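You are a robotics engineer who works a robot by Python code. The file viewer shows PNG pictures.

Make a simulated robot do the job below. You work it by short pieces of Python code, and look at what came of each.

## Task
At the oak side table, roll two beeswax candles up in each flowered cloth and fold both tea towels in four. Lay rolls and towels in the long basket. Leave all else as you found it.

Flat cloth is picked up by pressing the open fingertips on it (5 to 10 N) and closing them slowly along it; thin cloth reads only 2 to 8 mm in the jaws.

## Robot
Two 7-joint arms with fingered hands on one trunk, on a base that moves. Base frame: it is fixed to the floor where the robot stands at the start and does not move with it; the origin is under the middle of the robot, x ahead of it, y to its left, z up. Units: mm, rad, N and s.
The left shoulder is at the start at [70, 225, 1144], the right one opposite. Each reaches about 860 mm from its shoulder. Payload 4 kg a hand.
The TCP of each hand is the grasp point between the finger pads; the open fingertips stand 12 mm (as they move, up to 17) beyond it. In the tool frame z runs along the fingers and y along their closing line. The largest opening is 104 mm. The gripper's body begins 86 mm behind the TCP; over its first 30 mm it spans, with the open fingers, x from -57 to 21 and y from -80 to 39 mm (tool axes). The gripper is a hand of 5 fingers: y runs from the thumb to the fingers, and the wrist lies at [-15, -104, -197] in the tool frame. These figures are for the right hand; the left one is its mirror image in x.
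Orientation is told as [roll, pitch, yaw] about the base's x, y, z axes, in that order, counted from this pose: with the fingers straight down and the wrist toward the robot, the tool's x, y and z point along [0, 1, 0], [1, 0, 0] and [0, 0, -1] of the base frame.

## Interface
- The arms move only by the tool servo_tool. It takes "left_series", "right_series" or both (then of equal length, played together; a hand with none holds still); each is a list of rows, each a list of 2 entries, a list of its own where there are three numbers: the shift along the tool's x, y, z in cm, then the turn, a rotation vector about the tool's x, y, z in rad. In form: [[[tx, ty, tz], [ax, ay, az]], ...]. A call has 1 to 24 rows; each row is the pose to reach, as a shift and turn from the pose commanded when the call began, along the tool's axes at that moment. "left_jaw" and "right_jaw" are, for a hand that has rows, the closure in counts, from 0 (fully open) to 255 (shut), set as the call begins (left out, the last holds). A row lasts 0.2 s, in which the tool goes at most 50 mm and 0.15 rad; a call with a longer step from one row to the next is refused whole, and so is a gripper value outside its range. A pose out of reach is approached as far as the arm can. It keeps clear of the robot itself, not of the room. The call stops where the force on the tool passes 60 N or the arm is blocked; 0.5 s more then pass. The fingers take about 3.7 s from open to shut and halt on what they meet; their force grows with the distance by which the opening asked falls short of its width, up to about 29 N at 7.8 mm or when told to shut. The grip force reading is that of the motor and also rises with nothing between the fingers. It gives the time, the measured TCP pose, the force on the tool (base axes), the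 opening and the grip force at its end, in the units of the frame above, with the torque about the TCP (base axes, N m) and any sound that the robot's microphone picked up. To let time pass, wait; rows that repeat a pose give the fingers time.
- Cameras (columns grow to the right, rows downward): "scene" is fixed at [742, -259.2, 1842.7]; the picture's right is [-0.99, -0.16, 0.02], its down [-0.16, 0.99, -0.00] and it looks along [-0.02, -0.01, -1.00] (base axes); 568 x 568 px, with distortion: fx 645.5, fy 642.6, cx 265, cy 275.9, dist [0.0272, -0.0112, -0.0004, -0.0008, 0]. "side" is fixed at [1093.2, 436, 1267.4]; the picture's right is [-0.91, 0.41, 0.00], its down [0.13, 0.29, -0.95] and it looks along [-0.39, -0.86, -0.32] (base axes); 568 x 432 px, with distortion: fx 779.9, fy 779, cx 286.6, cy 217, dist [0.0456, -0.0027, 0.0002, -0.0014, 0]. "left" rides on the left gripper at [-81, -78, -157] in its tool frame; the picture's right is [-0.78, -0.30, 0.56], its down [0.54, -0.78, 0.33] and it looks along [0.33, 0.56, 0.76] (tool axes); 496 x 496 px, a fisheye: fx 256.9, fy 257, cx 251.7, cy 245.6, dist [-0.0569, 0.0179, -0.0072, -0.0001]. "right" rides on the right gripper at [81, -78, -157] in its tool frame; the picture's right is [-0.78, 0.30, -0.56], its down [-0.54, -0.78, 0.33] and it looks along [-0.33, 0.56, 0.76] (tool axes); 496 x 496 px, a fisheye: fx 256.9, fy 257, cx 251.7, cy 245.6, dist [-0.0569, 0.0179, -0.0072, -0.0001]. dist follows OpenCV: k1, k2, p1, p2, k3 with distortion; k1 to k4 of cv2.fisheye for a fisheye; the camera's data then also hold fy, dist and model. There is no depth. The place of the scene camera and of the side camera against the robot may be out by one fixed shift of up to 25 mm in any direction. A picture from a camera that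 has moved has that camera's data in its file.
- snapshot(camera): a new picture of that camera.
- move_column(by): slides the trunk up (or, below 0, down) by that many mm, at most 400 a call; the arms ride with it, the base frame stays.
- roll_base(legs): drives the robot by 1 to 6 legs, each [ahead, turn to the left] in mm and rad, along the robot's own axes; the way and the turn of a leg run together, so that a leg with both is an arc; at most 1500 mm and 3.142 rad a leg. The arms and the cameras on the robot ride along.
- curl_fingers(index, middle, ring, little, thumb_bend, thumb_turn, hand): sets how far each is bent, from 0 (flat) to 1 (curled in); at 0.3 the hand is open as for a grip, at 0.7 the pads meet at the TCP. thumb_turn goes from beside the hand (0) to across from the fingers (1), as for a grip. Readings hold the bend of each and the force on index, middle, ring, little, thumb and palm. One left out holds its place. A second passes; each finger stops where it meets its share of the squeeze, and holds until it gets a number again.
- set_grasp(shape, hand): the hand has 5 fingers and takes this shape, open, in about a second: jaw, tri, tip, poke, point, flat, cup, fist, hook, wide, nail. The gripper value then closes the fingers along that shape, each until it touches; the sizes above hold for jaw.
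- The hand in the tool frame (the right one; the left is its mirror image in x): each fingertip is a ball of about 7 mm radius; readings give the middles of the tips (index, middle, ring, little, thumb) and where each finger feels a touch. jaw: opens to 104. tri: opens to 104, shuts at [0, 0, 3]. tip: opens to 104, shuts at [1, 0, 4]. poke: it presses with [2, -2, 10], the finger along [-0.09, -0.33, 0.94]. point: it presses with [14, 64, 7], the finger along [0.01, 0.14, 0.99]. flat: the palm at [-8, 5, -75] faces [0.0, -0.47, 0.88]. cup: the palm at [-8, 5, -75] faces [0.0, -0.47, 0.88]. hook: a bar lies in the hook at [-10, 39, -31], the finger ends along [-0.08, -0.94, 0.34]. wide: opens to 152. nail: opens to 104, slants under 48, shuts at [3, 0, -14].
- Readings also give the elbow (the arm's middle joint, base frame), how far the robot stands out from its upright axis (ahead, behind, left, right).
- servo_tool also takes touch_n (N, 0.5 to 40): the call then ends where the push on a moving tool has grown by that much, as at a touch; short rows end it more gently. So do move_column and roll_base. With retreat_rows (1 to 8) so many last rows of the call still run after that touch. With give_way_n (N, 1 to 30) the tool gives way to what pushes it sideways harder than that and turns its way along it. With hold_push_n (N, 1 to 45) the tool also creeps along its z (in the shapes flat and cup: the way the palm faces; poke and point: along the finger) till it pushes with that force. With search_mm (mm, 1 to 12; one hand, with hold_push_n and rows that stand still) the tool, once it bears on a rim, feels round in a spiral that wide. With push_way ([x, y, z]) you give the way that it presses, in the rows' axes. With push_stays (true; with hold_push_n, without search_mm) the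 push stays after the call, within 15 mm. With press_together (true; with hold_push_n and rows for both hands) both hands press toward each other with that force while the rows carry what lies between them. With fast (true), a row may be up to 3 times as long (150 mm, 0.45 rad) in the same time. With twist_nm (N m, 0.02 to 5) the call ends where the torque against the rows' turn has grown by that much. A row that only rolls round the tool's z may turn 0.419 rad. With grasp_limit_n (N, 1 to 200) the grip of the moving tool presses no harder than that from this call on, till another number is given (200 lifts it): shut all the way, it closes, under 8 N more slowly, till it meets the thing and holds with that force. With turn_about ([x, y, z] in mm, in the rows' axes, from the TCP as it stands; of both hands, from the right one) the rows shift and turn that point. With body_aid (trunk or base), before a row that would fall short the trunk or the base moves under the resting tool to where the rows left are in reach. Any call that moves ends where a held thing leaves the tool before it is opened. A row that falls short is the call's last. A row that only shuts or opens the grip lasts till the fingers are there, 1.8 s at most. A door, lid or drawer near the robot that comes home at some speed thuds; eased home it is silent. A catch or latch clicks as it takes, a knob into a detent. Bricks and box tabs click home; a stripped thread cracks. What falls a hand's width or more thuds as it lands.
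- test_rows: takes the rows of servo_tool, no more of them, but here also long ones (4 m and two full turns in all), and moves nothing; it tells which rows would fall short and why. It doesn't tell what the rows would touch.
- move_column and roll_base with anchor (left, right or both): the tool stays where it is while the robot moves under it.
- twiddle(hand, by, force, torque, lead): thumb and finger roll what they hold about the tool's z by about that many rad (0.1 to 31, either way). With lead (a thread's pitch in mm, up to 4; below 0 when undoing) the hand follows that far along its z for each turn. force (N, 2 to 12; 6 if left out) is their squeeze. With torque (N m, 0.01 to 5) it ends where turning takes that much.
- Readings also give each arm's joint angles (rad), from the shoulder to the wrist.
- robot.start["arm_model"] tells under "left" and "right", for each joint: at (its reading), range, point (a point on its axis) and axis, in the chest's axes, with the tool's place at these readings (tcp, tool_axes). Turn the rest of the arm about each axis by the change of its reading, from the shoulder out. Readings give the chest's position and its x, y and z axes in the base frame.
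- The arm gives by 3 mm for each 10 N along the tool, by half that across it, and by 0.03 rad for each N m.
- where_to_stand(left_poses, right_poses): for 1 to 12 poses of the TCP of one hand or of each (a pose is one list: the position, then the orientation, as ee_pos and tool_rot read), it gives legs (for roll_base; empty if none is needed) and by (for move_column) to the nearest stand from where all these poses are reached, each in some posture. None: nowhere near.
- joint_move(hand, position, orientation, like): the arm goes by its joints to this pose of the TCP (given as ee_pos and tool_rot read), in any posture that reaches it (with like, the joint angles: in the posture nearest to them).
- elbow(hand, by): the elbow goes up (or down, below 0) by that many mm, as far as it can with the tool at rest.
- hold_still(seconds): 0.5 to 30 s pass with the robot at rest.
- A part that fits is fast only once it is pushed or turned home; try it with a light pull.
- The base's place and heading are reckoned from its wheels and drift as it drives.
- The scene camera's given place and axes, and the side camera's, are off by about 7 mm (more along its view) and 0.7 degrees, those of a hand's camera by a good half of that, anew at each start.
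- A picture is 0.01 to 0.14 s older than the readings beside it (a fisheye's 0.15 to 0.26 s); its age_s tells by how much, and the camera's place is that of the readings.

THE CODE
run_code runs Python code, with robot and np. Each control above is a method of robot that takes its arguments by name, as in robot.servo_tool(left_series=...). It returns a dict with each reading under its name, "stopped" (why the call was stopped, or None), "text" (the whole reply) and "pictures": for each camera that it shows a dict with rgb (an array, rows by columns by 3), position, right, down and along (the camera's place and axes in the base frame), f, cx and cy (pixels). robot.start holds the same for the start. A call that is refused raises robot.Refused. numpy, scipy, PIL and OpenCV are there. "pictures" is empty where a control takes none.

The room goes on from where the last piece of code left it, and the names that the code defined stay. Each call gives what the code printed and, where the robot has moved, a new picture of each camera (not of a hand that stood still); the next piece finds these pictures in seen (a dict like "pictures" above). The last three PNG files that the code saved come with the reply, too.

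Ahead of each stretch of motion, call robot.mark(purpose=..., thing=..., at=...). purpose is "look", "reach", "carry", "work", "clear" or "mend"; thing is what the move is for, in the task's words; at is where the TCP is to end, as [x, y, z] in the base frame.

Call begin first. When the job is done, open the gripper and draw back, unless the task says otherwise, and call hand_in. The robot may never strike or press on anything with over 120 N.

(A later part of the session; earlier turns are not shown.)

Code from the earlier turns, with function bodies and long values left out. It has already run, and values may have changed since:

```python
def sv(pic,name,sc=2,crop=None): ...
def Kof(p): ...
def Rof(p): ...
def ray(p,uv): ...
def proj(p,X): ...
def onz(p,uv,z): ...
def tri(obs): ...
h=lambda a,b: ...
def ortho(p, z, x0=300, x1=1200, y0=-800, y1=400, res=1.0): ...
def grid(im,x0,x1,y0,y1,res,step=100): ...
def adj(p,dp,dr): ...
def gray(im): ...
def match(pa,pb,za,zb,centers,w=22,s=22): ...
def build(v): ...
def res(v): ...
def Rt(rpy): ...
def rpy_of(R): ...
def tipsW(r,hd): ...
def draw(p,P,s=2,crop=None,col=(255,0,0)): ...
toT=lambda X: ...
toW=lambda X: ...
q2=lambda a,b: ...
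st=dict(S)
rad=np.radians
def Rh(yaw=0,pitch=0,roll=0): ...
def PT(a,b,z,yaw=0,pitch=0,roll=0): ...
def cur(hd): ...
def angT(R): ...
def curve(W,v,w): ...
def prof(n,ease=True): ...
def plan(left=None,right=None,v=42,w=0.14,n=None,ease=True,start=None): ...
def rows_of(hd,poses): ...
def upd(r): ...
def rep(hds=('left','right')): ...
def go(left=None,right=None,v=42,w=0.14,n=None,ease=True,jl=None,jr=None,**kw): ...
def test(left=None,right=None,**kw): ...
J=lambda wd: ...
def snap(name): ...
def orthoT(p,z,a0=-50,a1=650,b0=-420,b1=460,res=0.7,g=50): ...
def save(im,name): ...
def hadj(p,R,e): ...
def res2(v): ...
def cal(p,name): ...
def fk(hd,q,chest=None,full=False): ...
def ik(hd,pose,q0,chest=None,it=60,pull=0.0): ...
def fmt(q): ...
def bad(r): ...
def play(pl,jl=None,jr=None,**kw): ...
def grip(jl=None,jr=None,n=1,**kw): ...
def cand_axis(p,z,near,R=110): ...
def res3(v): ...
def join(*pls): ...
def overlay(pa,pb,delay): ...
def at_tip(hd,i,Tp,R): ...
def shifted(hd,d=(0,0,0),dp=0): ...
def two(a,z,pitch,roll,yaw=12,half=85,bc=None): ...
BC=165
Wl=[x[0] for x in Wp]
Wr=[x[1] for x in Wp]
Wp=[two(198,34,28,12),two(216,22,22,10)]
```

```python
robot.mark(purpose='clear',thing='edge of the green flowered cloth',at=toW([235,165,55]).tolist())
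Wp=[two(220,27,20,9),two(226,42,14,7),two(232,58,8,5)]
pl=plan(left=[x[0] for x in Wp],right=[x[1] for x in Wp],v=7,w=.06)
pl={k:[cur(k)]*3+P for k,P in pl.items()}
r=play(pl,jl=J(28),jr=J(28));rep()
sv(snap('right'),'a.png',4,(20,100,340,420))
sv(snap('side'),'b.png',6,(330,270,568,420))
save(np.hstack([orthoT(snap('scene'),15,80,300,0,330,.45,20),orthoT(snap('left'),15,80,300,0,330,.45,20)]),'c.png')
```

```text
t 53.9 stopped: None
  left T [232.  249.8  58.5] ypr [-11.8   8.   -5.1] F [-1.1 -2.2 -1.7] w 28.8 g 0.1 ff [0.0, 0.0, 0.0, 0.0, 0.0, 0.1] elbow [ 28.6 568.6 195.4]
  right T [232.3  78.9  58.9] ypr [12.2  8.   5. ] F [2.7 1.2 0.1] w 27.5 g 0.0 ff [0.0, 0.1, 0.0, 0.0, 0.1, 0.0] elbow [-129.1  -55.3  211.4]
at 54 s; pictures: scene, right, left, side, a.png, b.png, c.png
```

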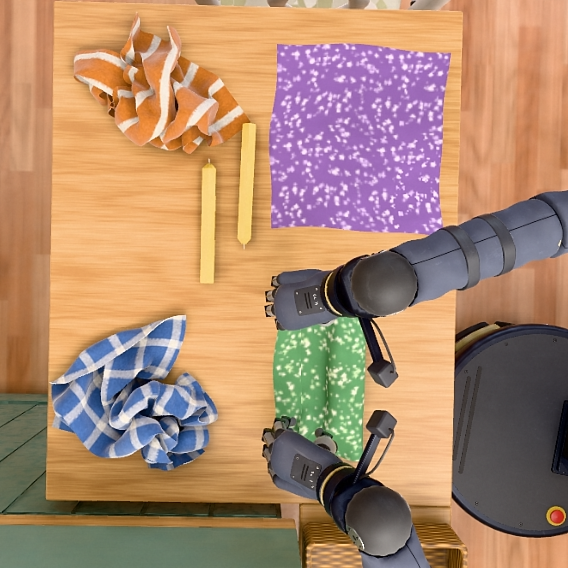

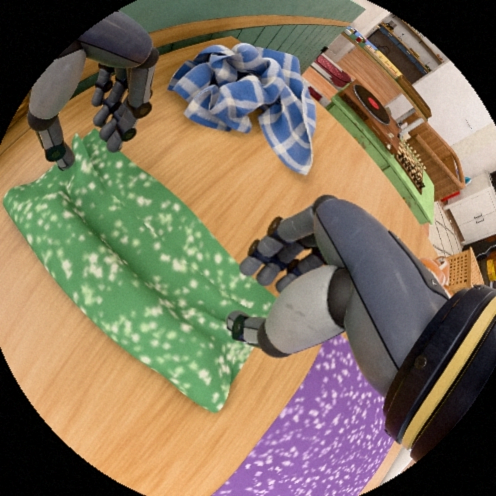

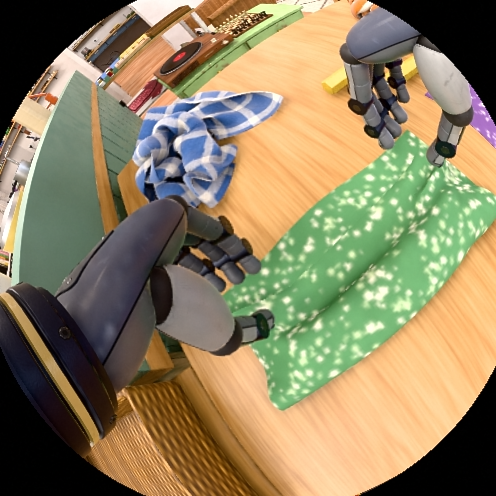

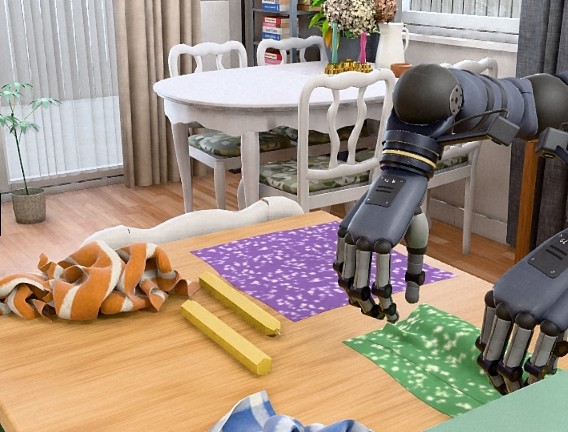

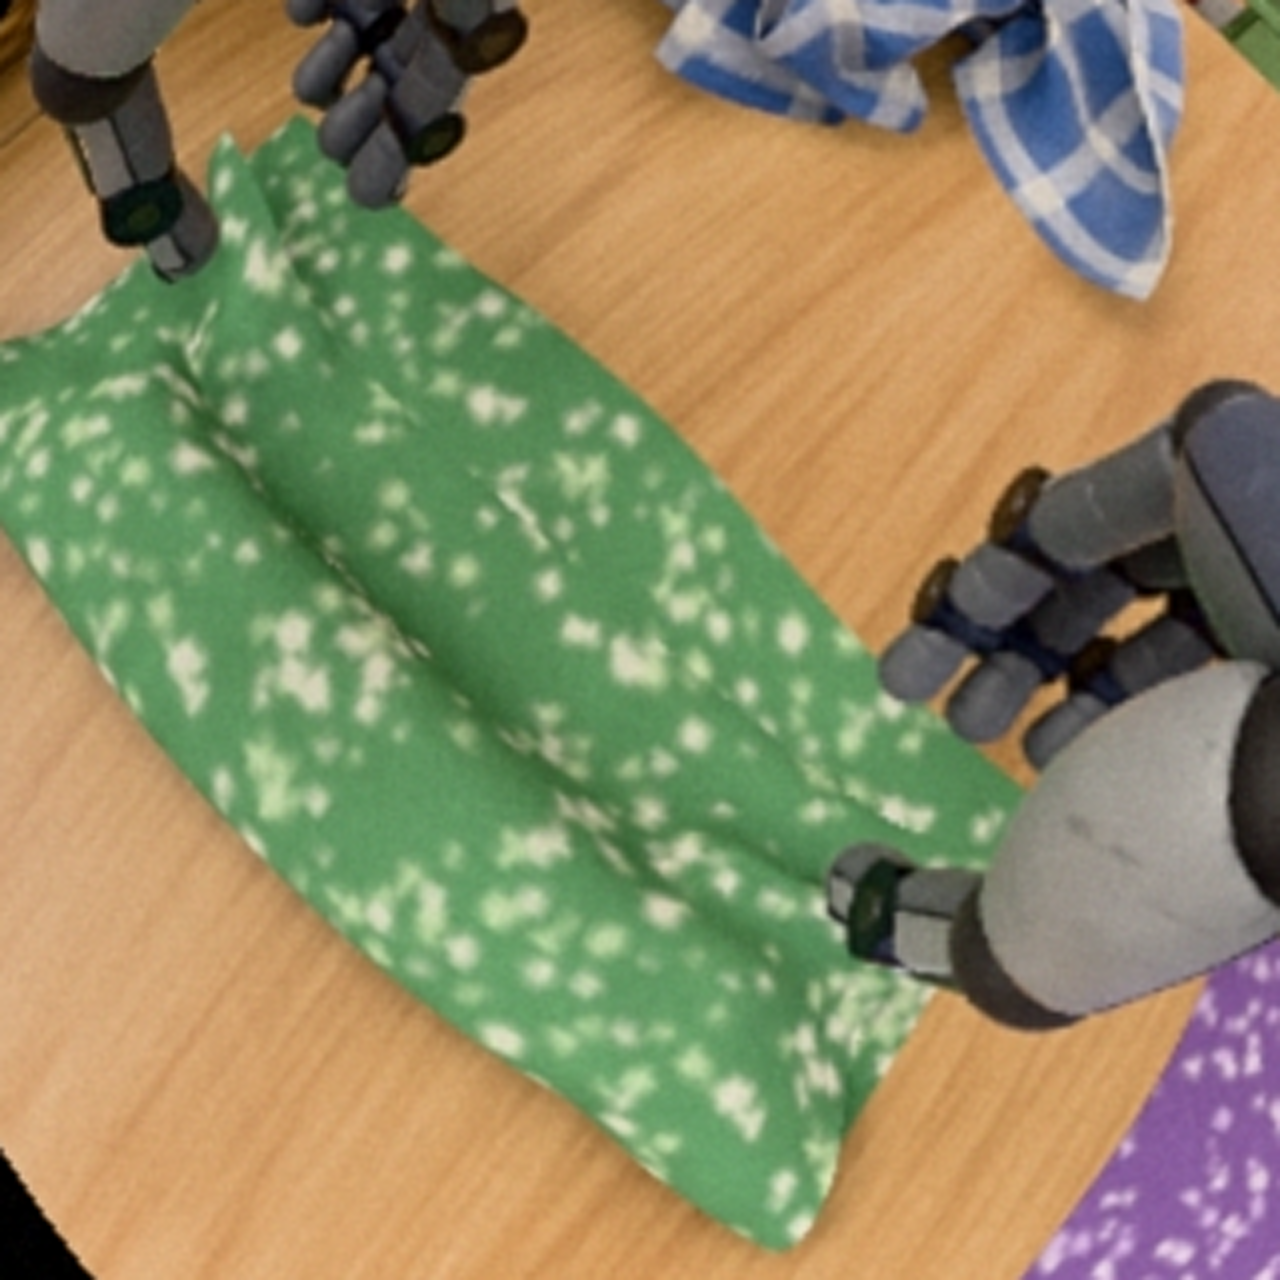

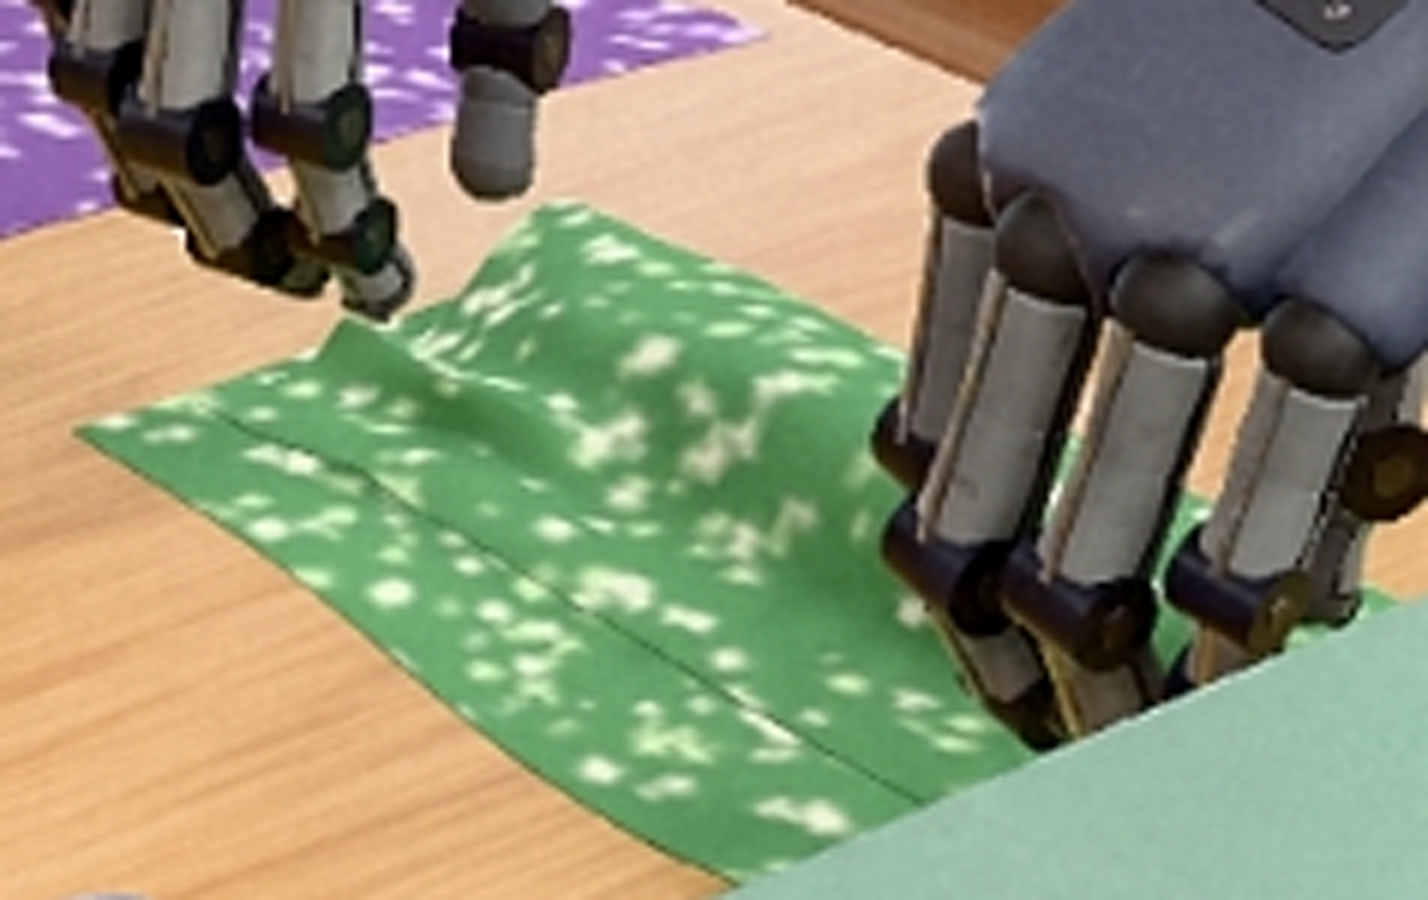

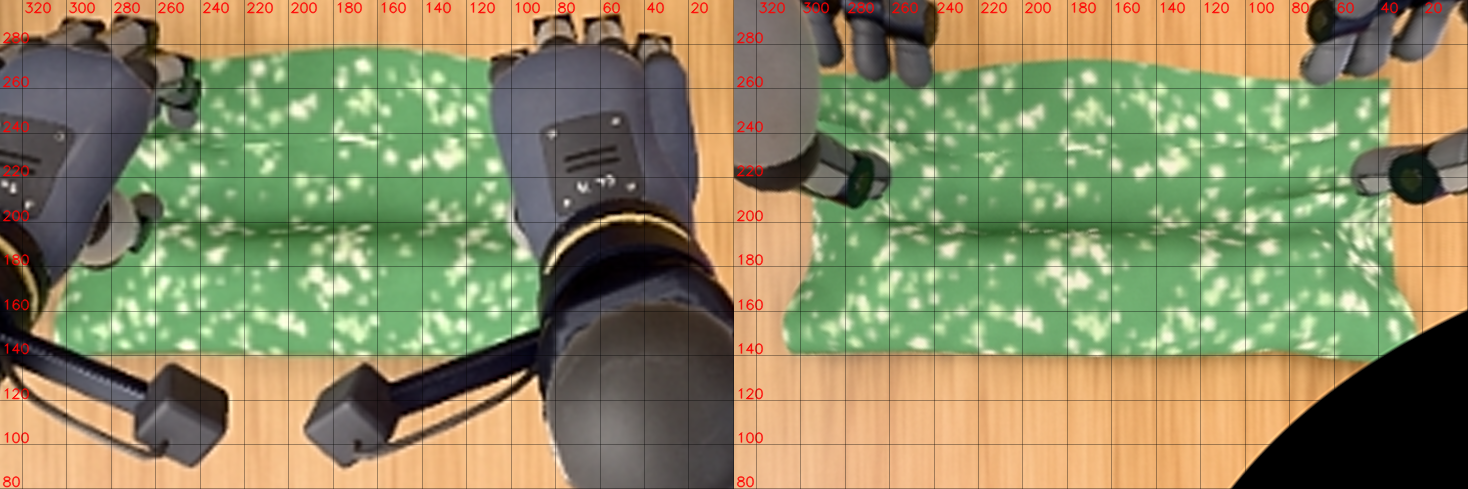

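```python
robot.mark(purpose='work',thing='roll the candles back in the green cloth to shorten the flap',at=toW([130,159,40]).tolist())
Rr=Rh(0,15,0)
tipm=np.array([11,37,4.3])
def ft(hd,a,b,z,R,tip): return (toW([a,b,z])-R@np.array(tip),R)
pl=overlay(plan(right=[PT(238,30,66,12,4,4),PT(240,-25,66,12,0,3)],v=30),plan(left=[ft('left',240,215,55,Rh(-5,12,-2),tipm),ft('left',216,171,32,Rr,tipm),ft('left',209,170,13.5,Rr,tipm)],v=20),1)
r=play(pl,jl=J(60),jr=J(42));rep()
print(toT(tipsW(st,'left')).ravel())
tipm=np.array(st['left_fingertips'][1])
F0=186
cyc=[]
for al in (15,35,55,75,90):
    d=12*rad(al-5);cyc.append((F0-d+19*np.cos(rad(al)),12+18.3*np.sin(rad(al))))
cyc.append((cyc[-1][0]-14,29.5))
print(np.array(cyc).ravel())
if not bad(r):
    r=go(left=[ft('left',a,170,z,Rr,tipm) for a,z in cyc],v=5,ease=False);rep(['left'])
    print(toT(tipsW(st,'left')).ravel())
sv(snap('right'),'a.png',5,(20,60,260,300))
sv(snap('side'),'b.png',6,(330,270,568,420))
save(np.hstack([orthoT(snap('scene'),15,60,300,0,330,.45,20),orthoT(snap('left'),15,60,300,0,330,.45,20)]),'c.png')
```

```text
t 56.2 stopped: None
  left T [174.2 158.6  26.3] ypr [ 0.  15.1  0.2] F [-0.5 -0.  -0.1] w 58.9 g 0.1 ff [0.1, 0.0, 0.1, 0.0, 0.1, 0.0] elbow [  3.  459.3 249.4]
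  right T [240.  -24.8  65.9] ypr [12.2  0.1  3. ] F [ 0.4  1.4 -1.3] w 40.6 g 0.1 ff [0.0, 0.1, 0.0, 0.1, 0.1, 0.1] elbow [-163.3  -85.3  212.4]
[208.5 153.3  12.7 208.5 169.4  12.7 210.2 186.3  15.9 214.8 202.5  29.2 136.4 158.7  33.7]
[202.3  16.7 195.3  22.5 186.4  27.  176.3  29.7 168.2  30.3 154.2  29.5]
t 58.9 stopped: None
  left T [120.2 159.4  43. ] ypr [-0.1 15.  -0.4] F [ 1.4 -0.   0.1] w 59.7 g 0.1 ff [0.0, 0.1, 0.0, 0.0, 0.0, 0.1] elbow [ 13.5 480.9 249.4]
[154.6 154.   29.6 154.6 170.1  29.4 156.2 187.   32.4 160.8 203.3  45.5  82.4 159.5  50.3]
at 59 s; pictures: scene, right, left, side, a.png, b.png, c.png
```

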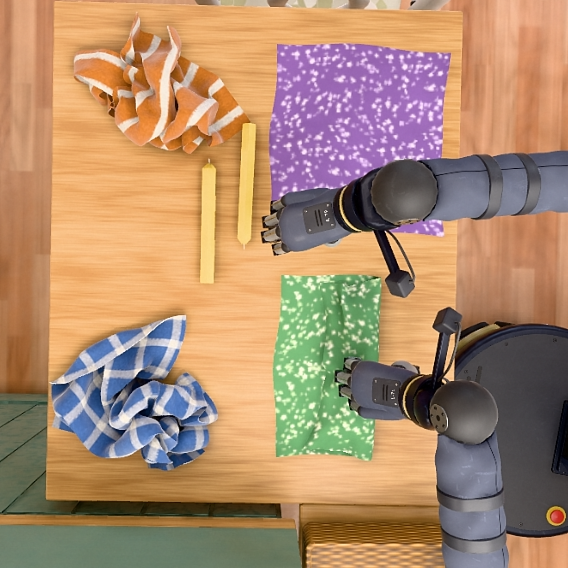

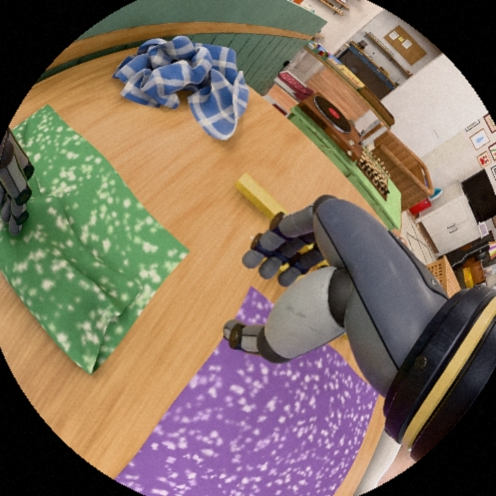

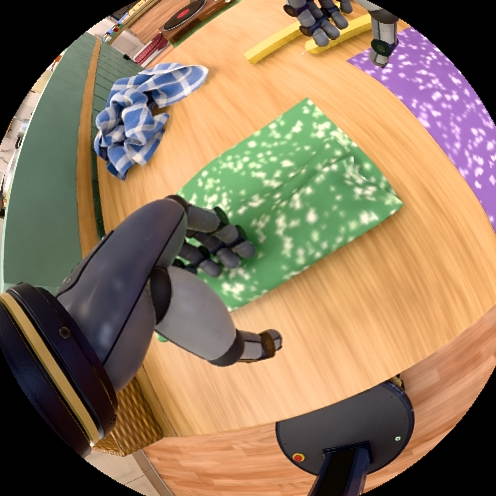

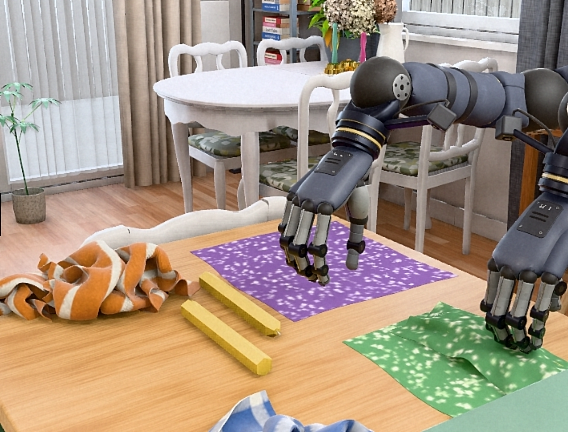

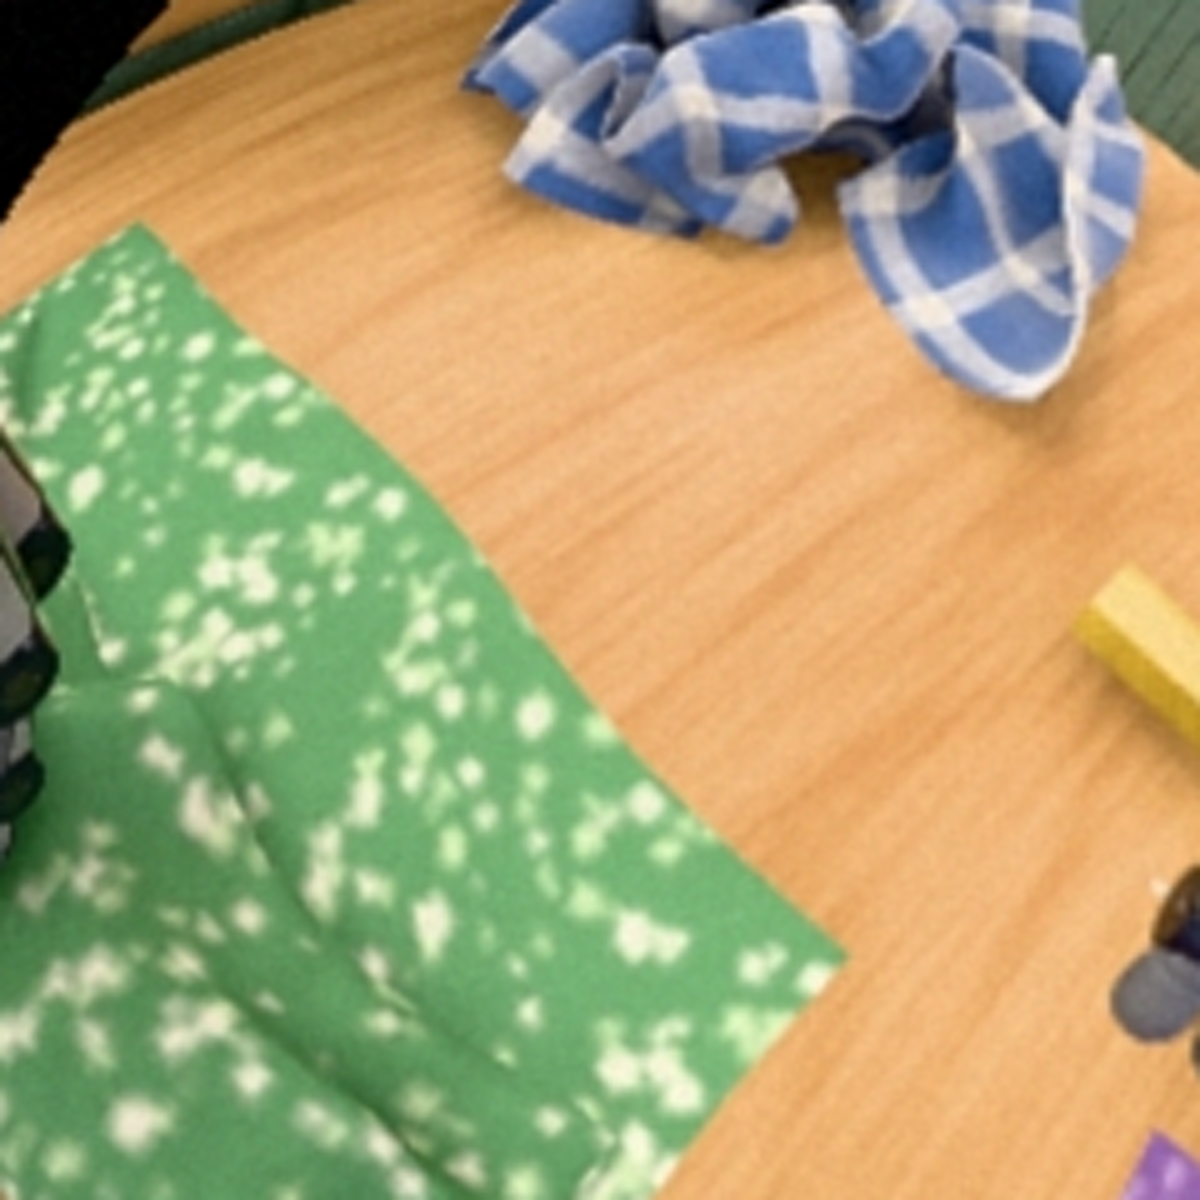

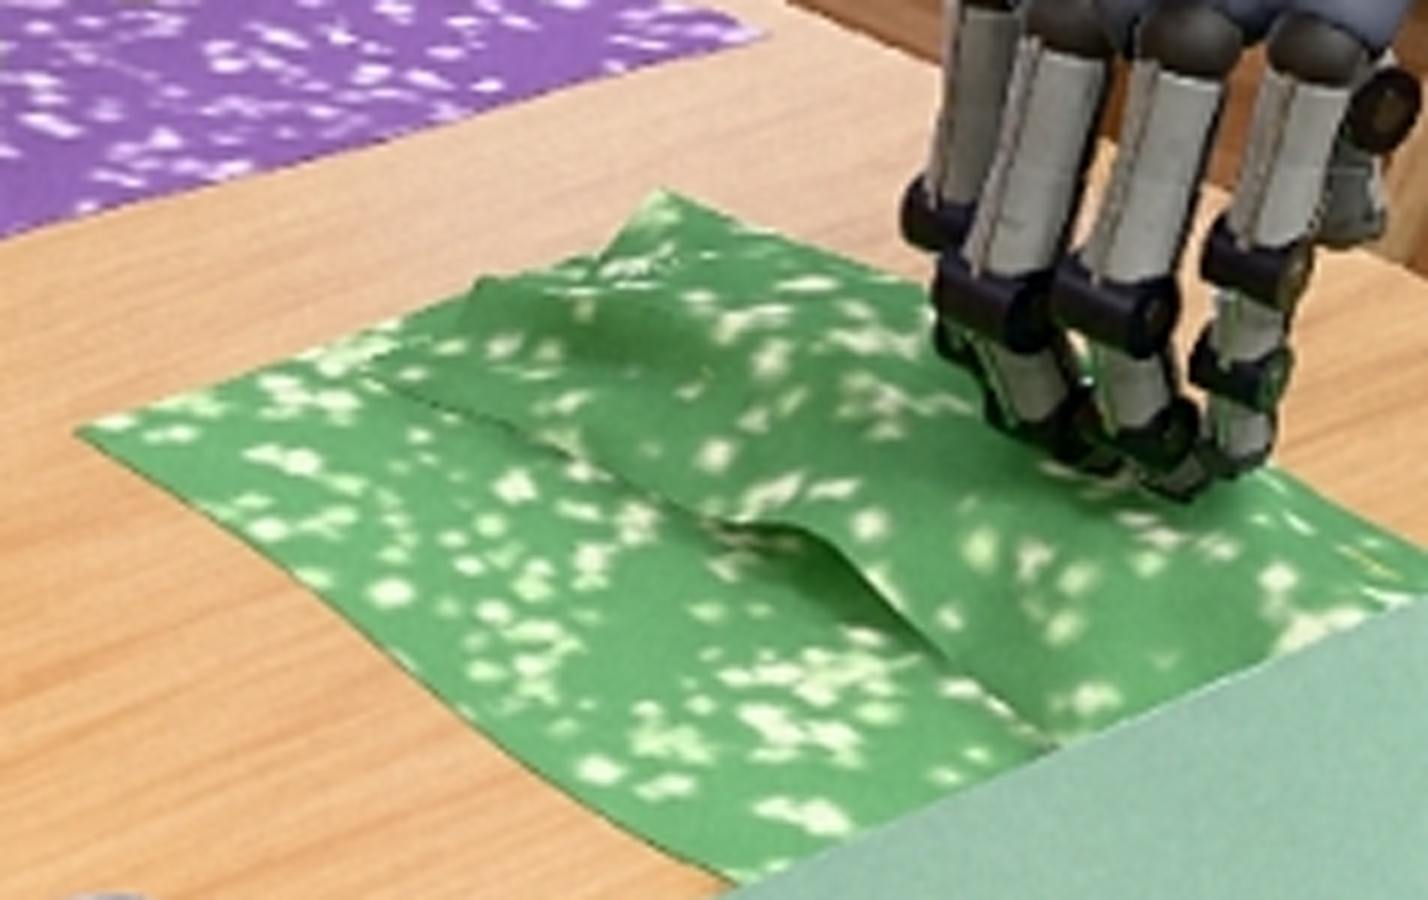

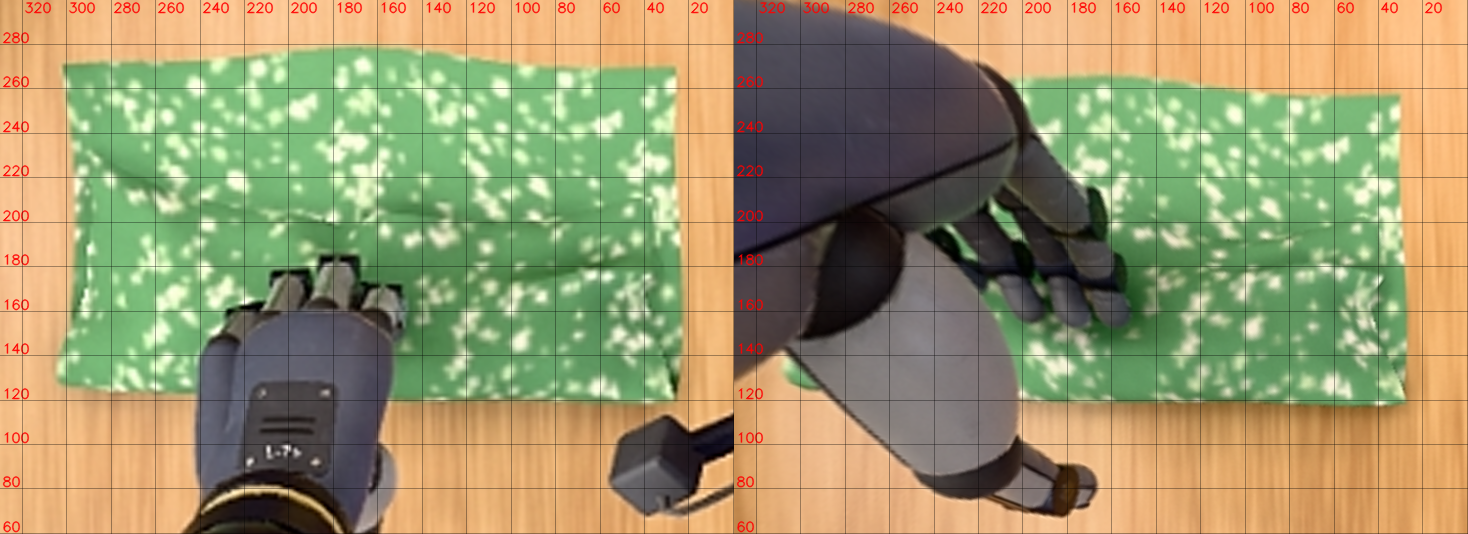

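```python
F0=166
cyc=[(160,37),(182,36),(190,24),(188,13.5)]
for al in (15,35,55,75,90):
    d=12*rad(al-5);cyc.append((F0-d+19*np.cos(rad(al)),12+18.3*np.sin(rad(al))))
cyc+=[(cyc[-1][0]-12,29.5),(cyc[-1][0]-14,42)]
r=go(left=[ft('left',a,170,z,Rr,tipm) for a,z in cyc],v=7,ease=False);rep(['left'])
def look(z=15,a0=60,a1=300,b0=0,b1=330,hd='left',sdc=(330,270,568,420)):
    sv(snap('side'),'b.png',6,sdc)
    save(np.hstack([orthoT(snap('scene'),z,a0,a1,b0,b1,.45,20),orthoT(snap(hd),z,a0,a1,b0,b1,.45,20)]),'c.png')
look()
sv(snap('right'),'a.png',5,(0,160,220,400))
```

```text
t 63.4 stopped: None
  left T [100.1 159.4  55.9] ypr [ 0.1 14.8  0.2] F [-0.7 -0.7 -1.1] w 59.8 g 0.0 ff [0.1, 0.0, 0.0, 0.0, 0.0, 0.1] elbow [ 15.8 482.5 262.4]
at 63 s; pictures: scene, left, side, b.png, c.png, a.png
```

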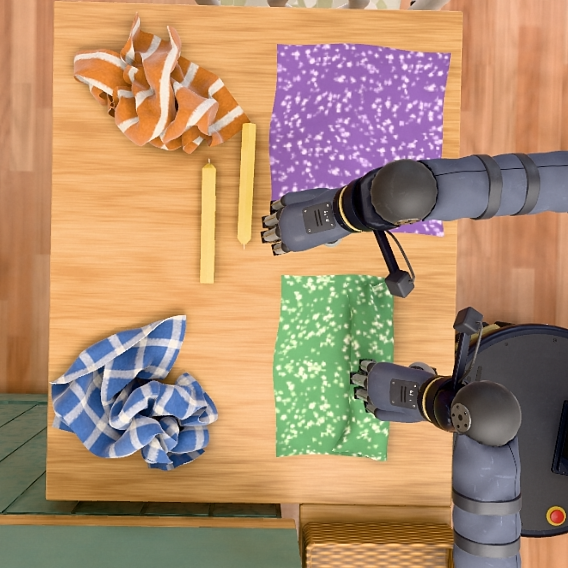

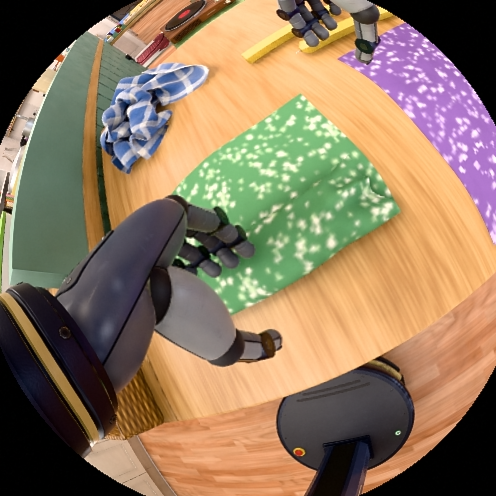

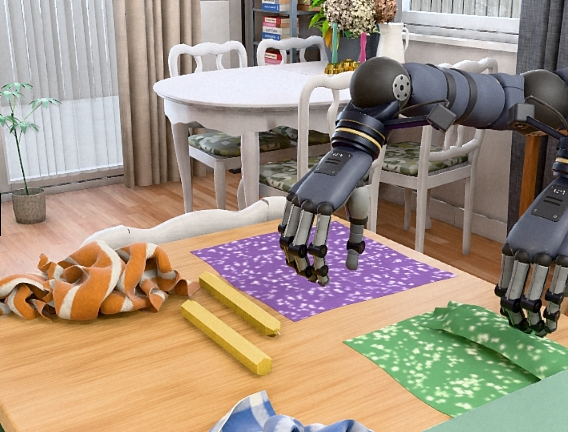

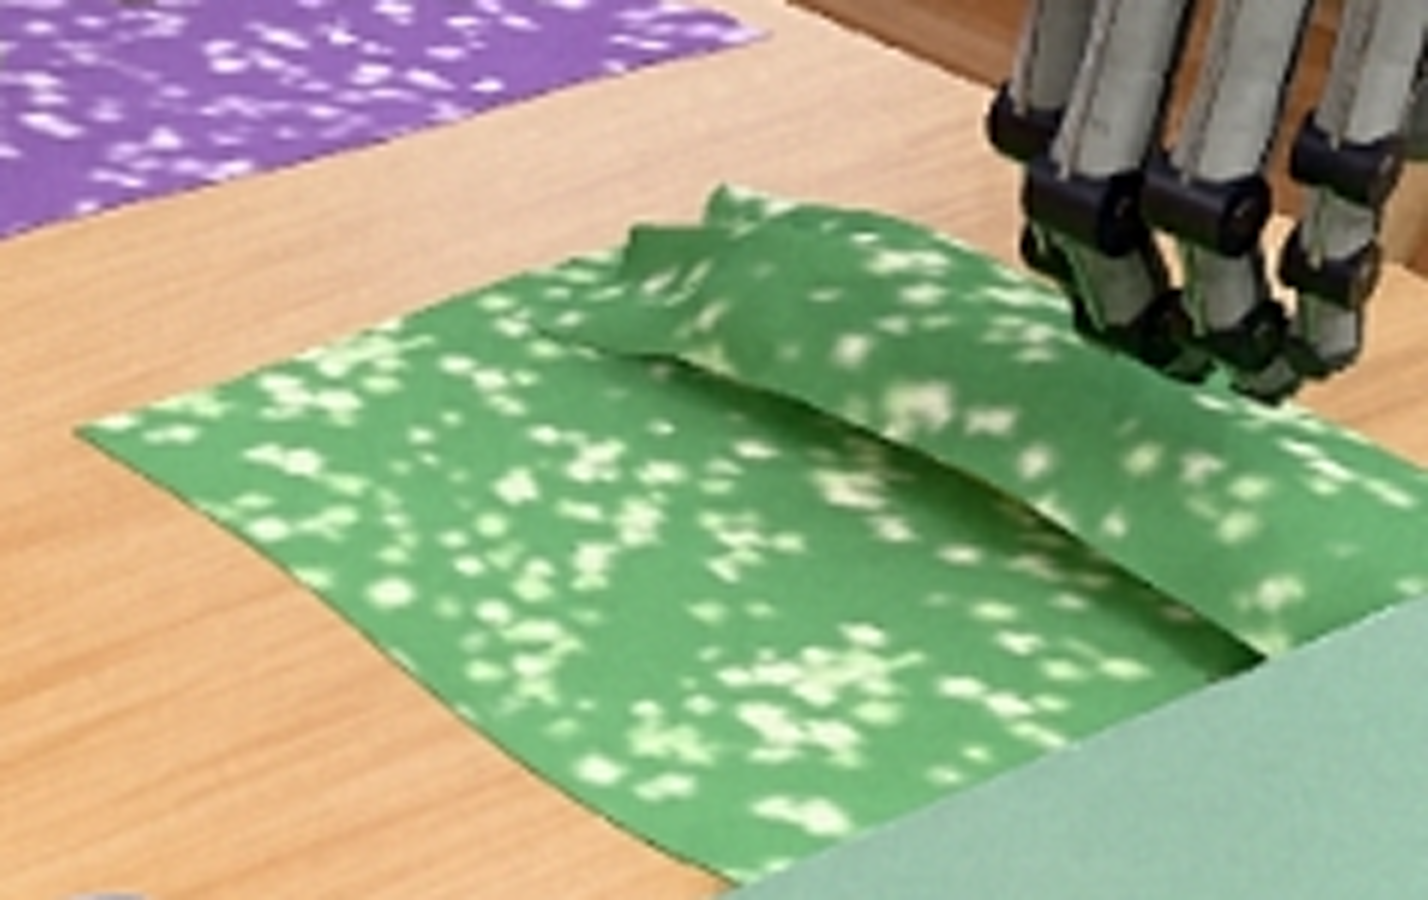

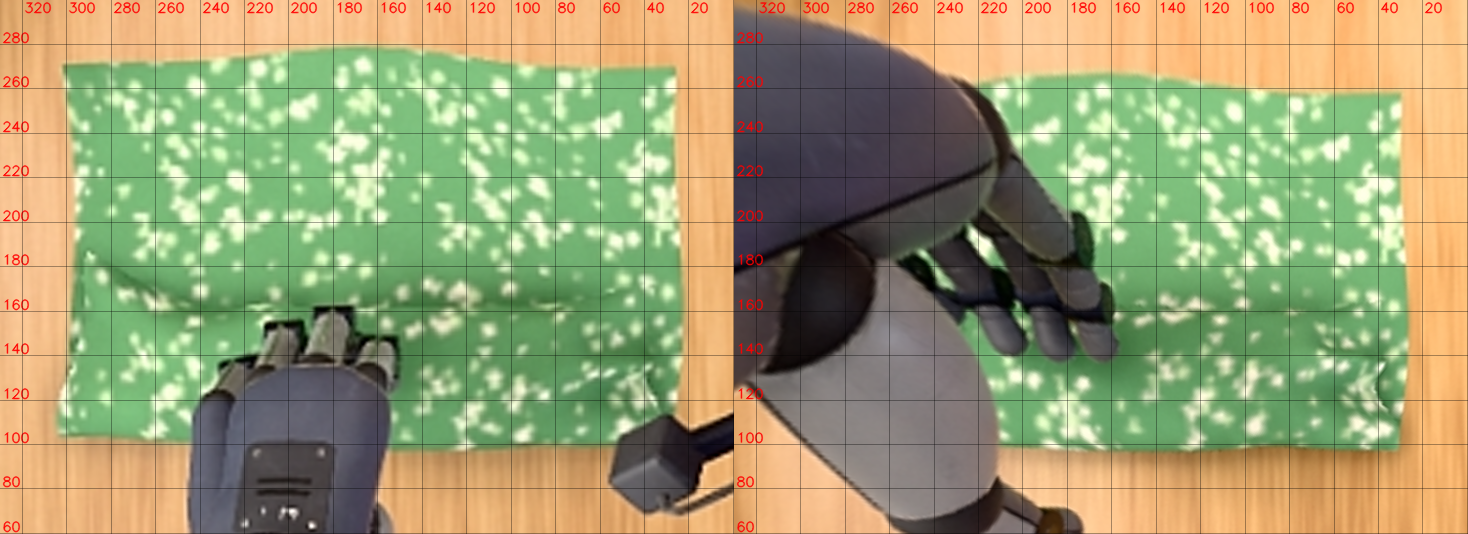

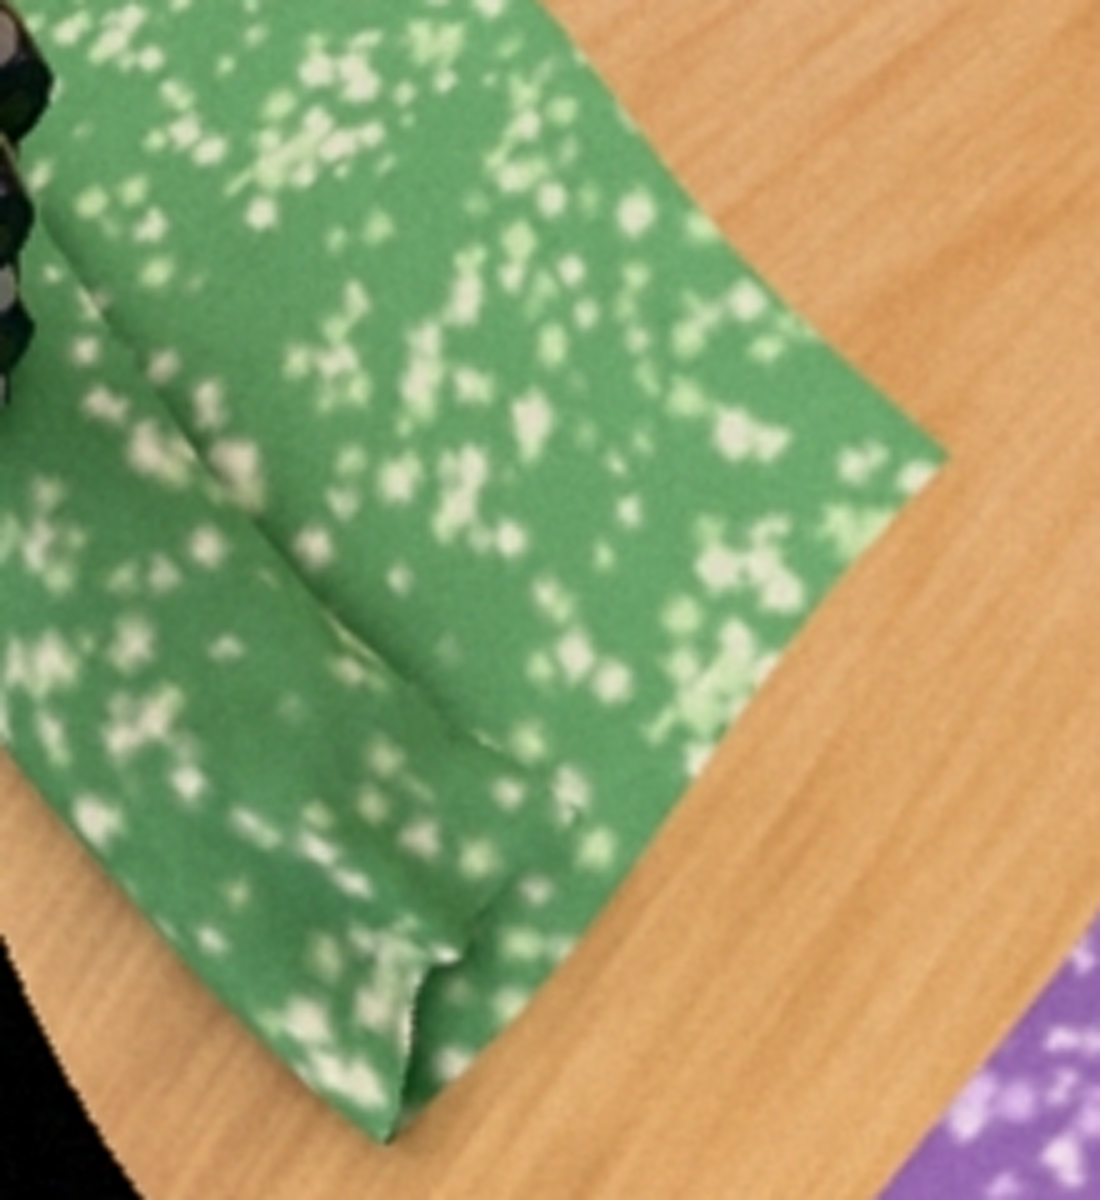

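```python
def press_pinch(d,hands=('left','right'),f=7,lim=20,n=8):
    """hands stand just over the cloth: press, then close while shifting by d (T frame; dict per hand or one vector)"""
    z0=[[[0,0,0],[0,0,0]]]*6
    r=upd(robot.servo_tool(**{hd+'_series':z0 for hd in hands},hold_push_n=f));rep(hands)
    pl=plan(**{hd:shifted(hd,d[hd] if isinstance(d,dict) else d) for hd in hands},n=n,ease=False)
    pl={k:P+[P[-1]]*2 for k,P in pl.items()}
    r=play(pl,jl=255 if 'left' in hands else None,jr=255 if 'right' in hands else None,hold_push_n=f,grasp_limit_n=lim);rep(hands)
    return r
robot.mark(purpose='reach',thing='far edge of the green flowered cloth',at=toW([238,164,13]).tolist())
BC=164
pl=overlay(plan(left=[PT(170,225,58,-7,5,-2),PT(234,BC+87,36,-12,-.5,-3),PT(238,BC+87,15,-12,-.5,-3)],v=24),plan(right=[PT(238,40,58,12,0,3),PT(237,BC-87,34,12,-.5,3),PT(237,BC-87,15,12,-.5,3)],v=24),1)
r=play(pl,jl=J(37),jr=J(36));rep()
for hd in ('left','right'): print(toT(tipsW(st,hd)).ravel())
if not bad(r):
    robot.mark(purpose='work',thing='pinch up the far edge of the green flowered cloth',at=toW([224,164,13]).tolist())
    r=press_pinch({'left':(-14,1,0),'right':(-14,-1,0)},n=7)
    for hd in ('left','right'): print(toT(tipsW(st,hd)).ravel())
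    sv(snap('right'),'a.png',4,(20,80,340,400));sv(snap('left'),'b.png',4,(160,80,480,400))
```

```text
t 65.9 stopped: None
  left T [237.8 251.   14.9] ypr [-12.   -0.2  -3. ] F [-0.9 -1.3 -1.6] w 36.1 g 0.0 ff [0.0, 0.1, 0.1, 0.2, 0.0, 0.0] elbow [ 41.3 590.9 237.4]
  right T [236.9  77.4  14.9] ypr [11.6 -0.4  2.9] F [0.9 0.7 0.1] w 35.3 g 0.0 ff [0.1, 0.1, 0.0, 0.0, 0.1, 0.0] elbow [-154.5  -68.5  178.4]
[262.2 238.5  11.6 265.9 255.6  10.6 268.9 273.1  12.7 274.  288.3  24.  212.1 256.   11.8]
[259.9  87.9  11.8 263.9  71.8  10.1 268.   54.6  14.  272.   40.5  24.5 211.4  72.5  11.5]
t 67.6 stopped: None
  left T [236.9 250.7  12.9] ypr [-11.9  -0.5  -3. ] F [ 0.9 -0.9  6.1] w 36.9 g 0.1 ff [0.0, 0.1, 0.0, 0.0, 0.0, 0.1] elbow [ 41.1 589.9 234.4]
  right T [236.8  78.2  12.2] ypr [11.6 -0.7  2.7] F [-0.1 -0.8  9. ] w 35.0 g 0.2 ff [0.0, 0.1, 0.0, 0.0, 0.2, 0.0] elbow [-154.2  -66.5  176.4]
t 69.9 stopped: None
  left T [223.  250.7  13.2] ypr [-12.   -0.8  -3. ] F [0.4 0.1 7.5] w 0.0 g 19.6 ff [0.0, 0.0, 0.1, 0.0, 0.1, 0.0] elbow [ 40.9 595.  234.4]
  right T [222.7  76.9  12. ] ypr [11.7 -0.9  2.8] F [ 0.4 -1.3  6.5] w 0.0 g 19.5 ff [0.0, 0.1, 0.0, 0.0, 0.0, 0.1] elbow [-165.8  -75.8  175.4]
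[223.  245.1   9.1 229.6 260.9   9.2 228.2 276.7  10.3 233.5 292.5  23.3 217.  252.4  10.2]
[224.7  87.1   7.6 228.7  68.2   7.4 229.1  49.4  10.5 233.4  34.5  23.5 218.8  76.7   9. ]
at 70 s; pictures: scene, right, left, side, a.png, b.png
```

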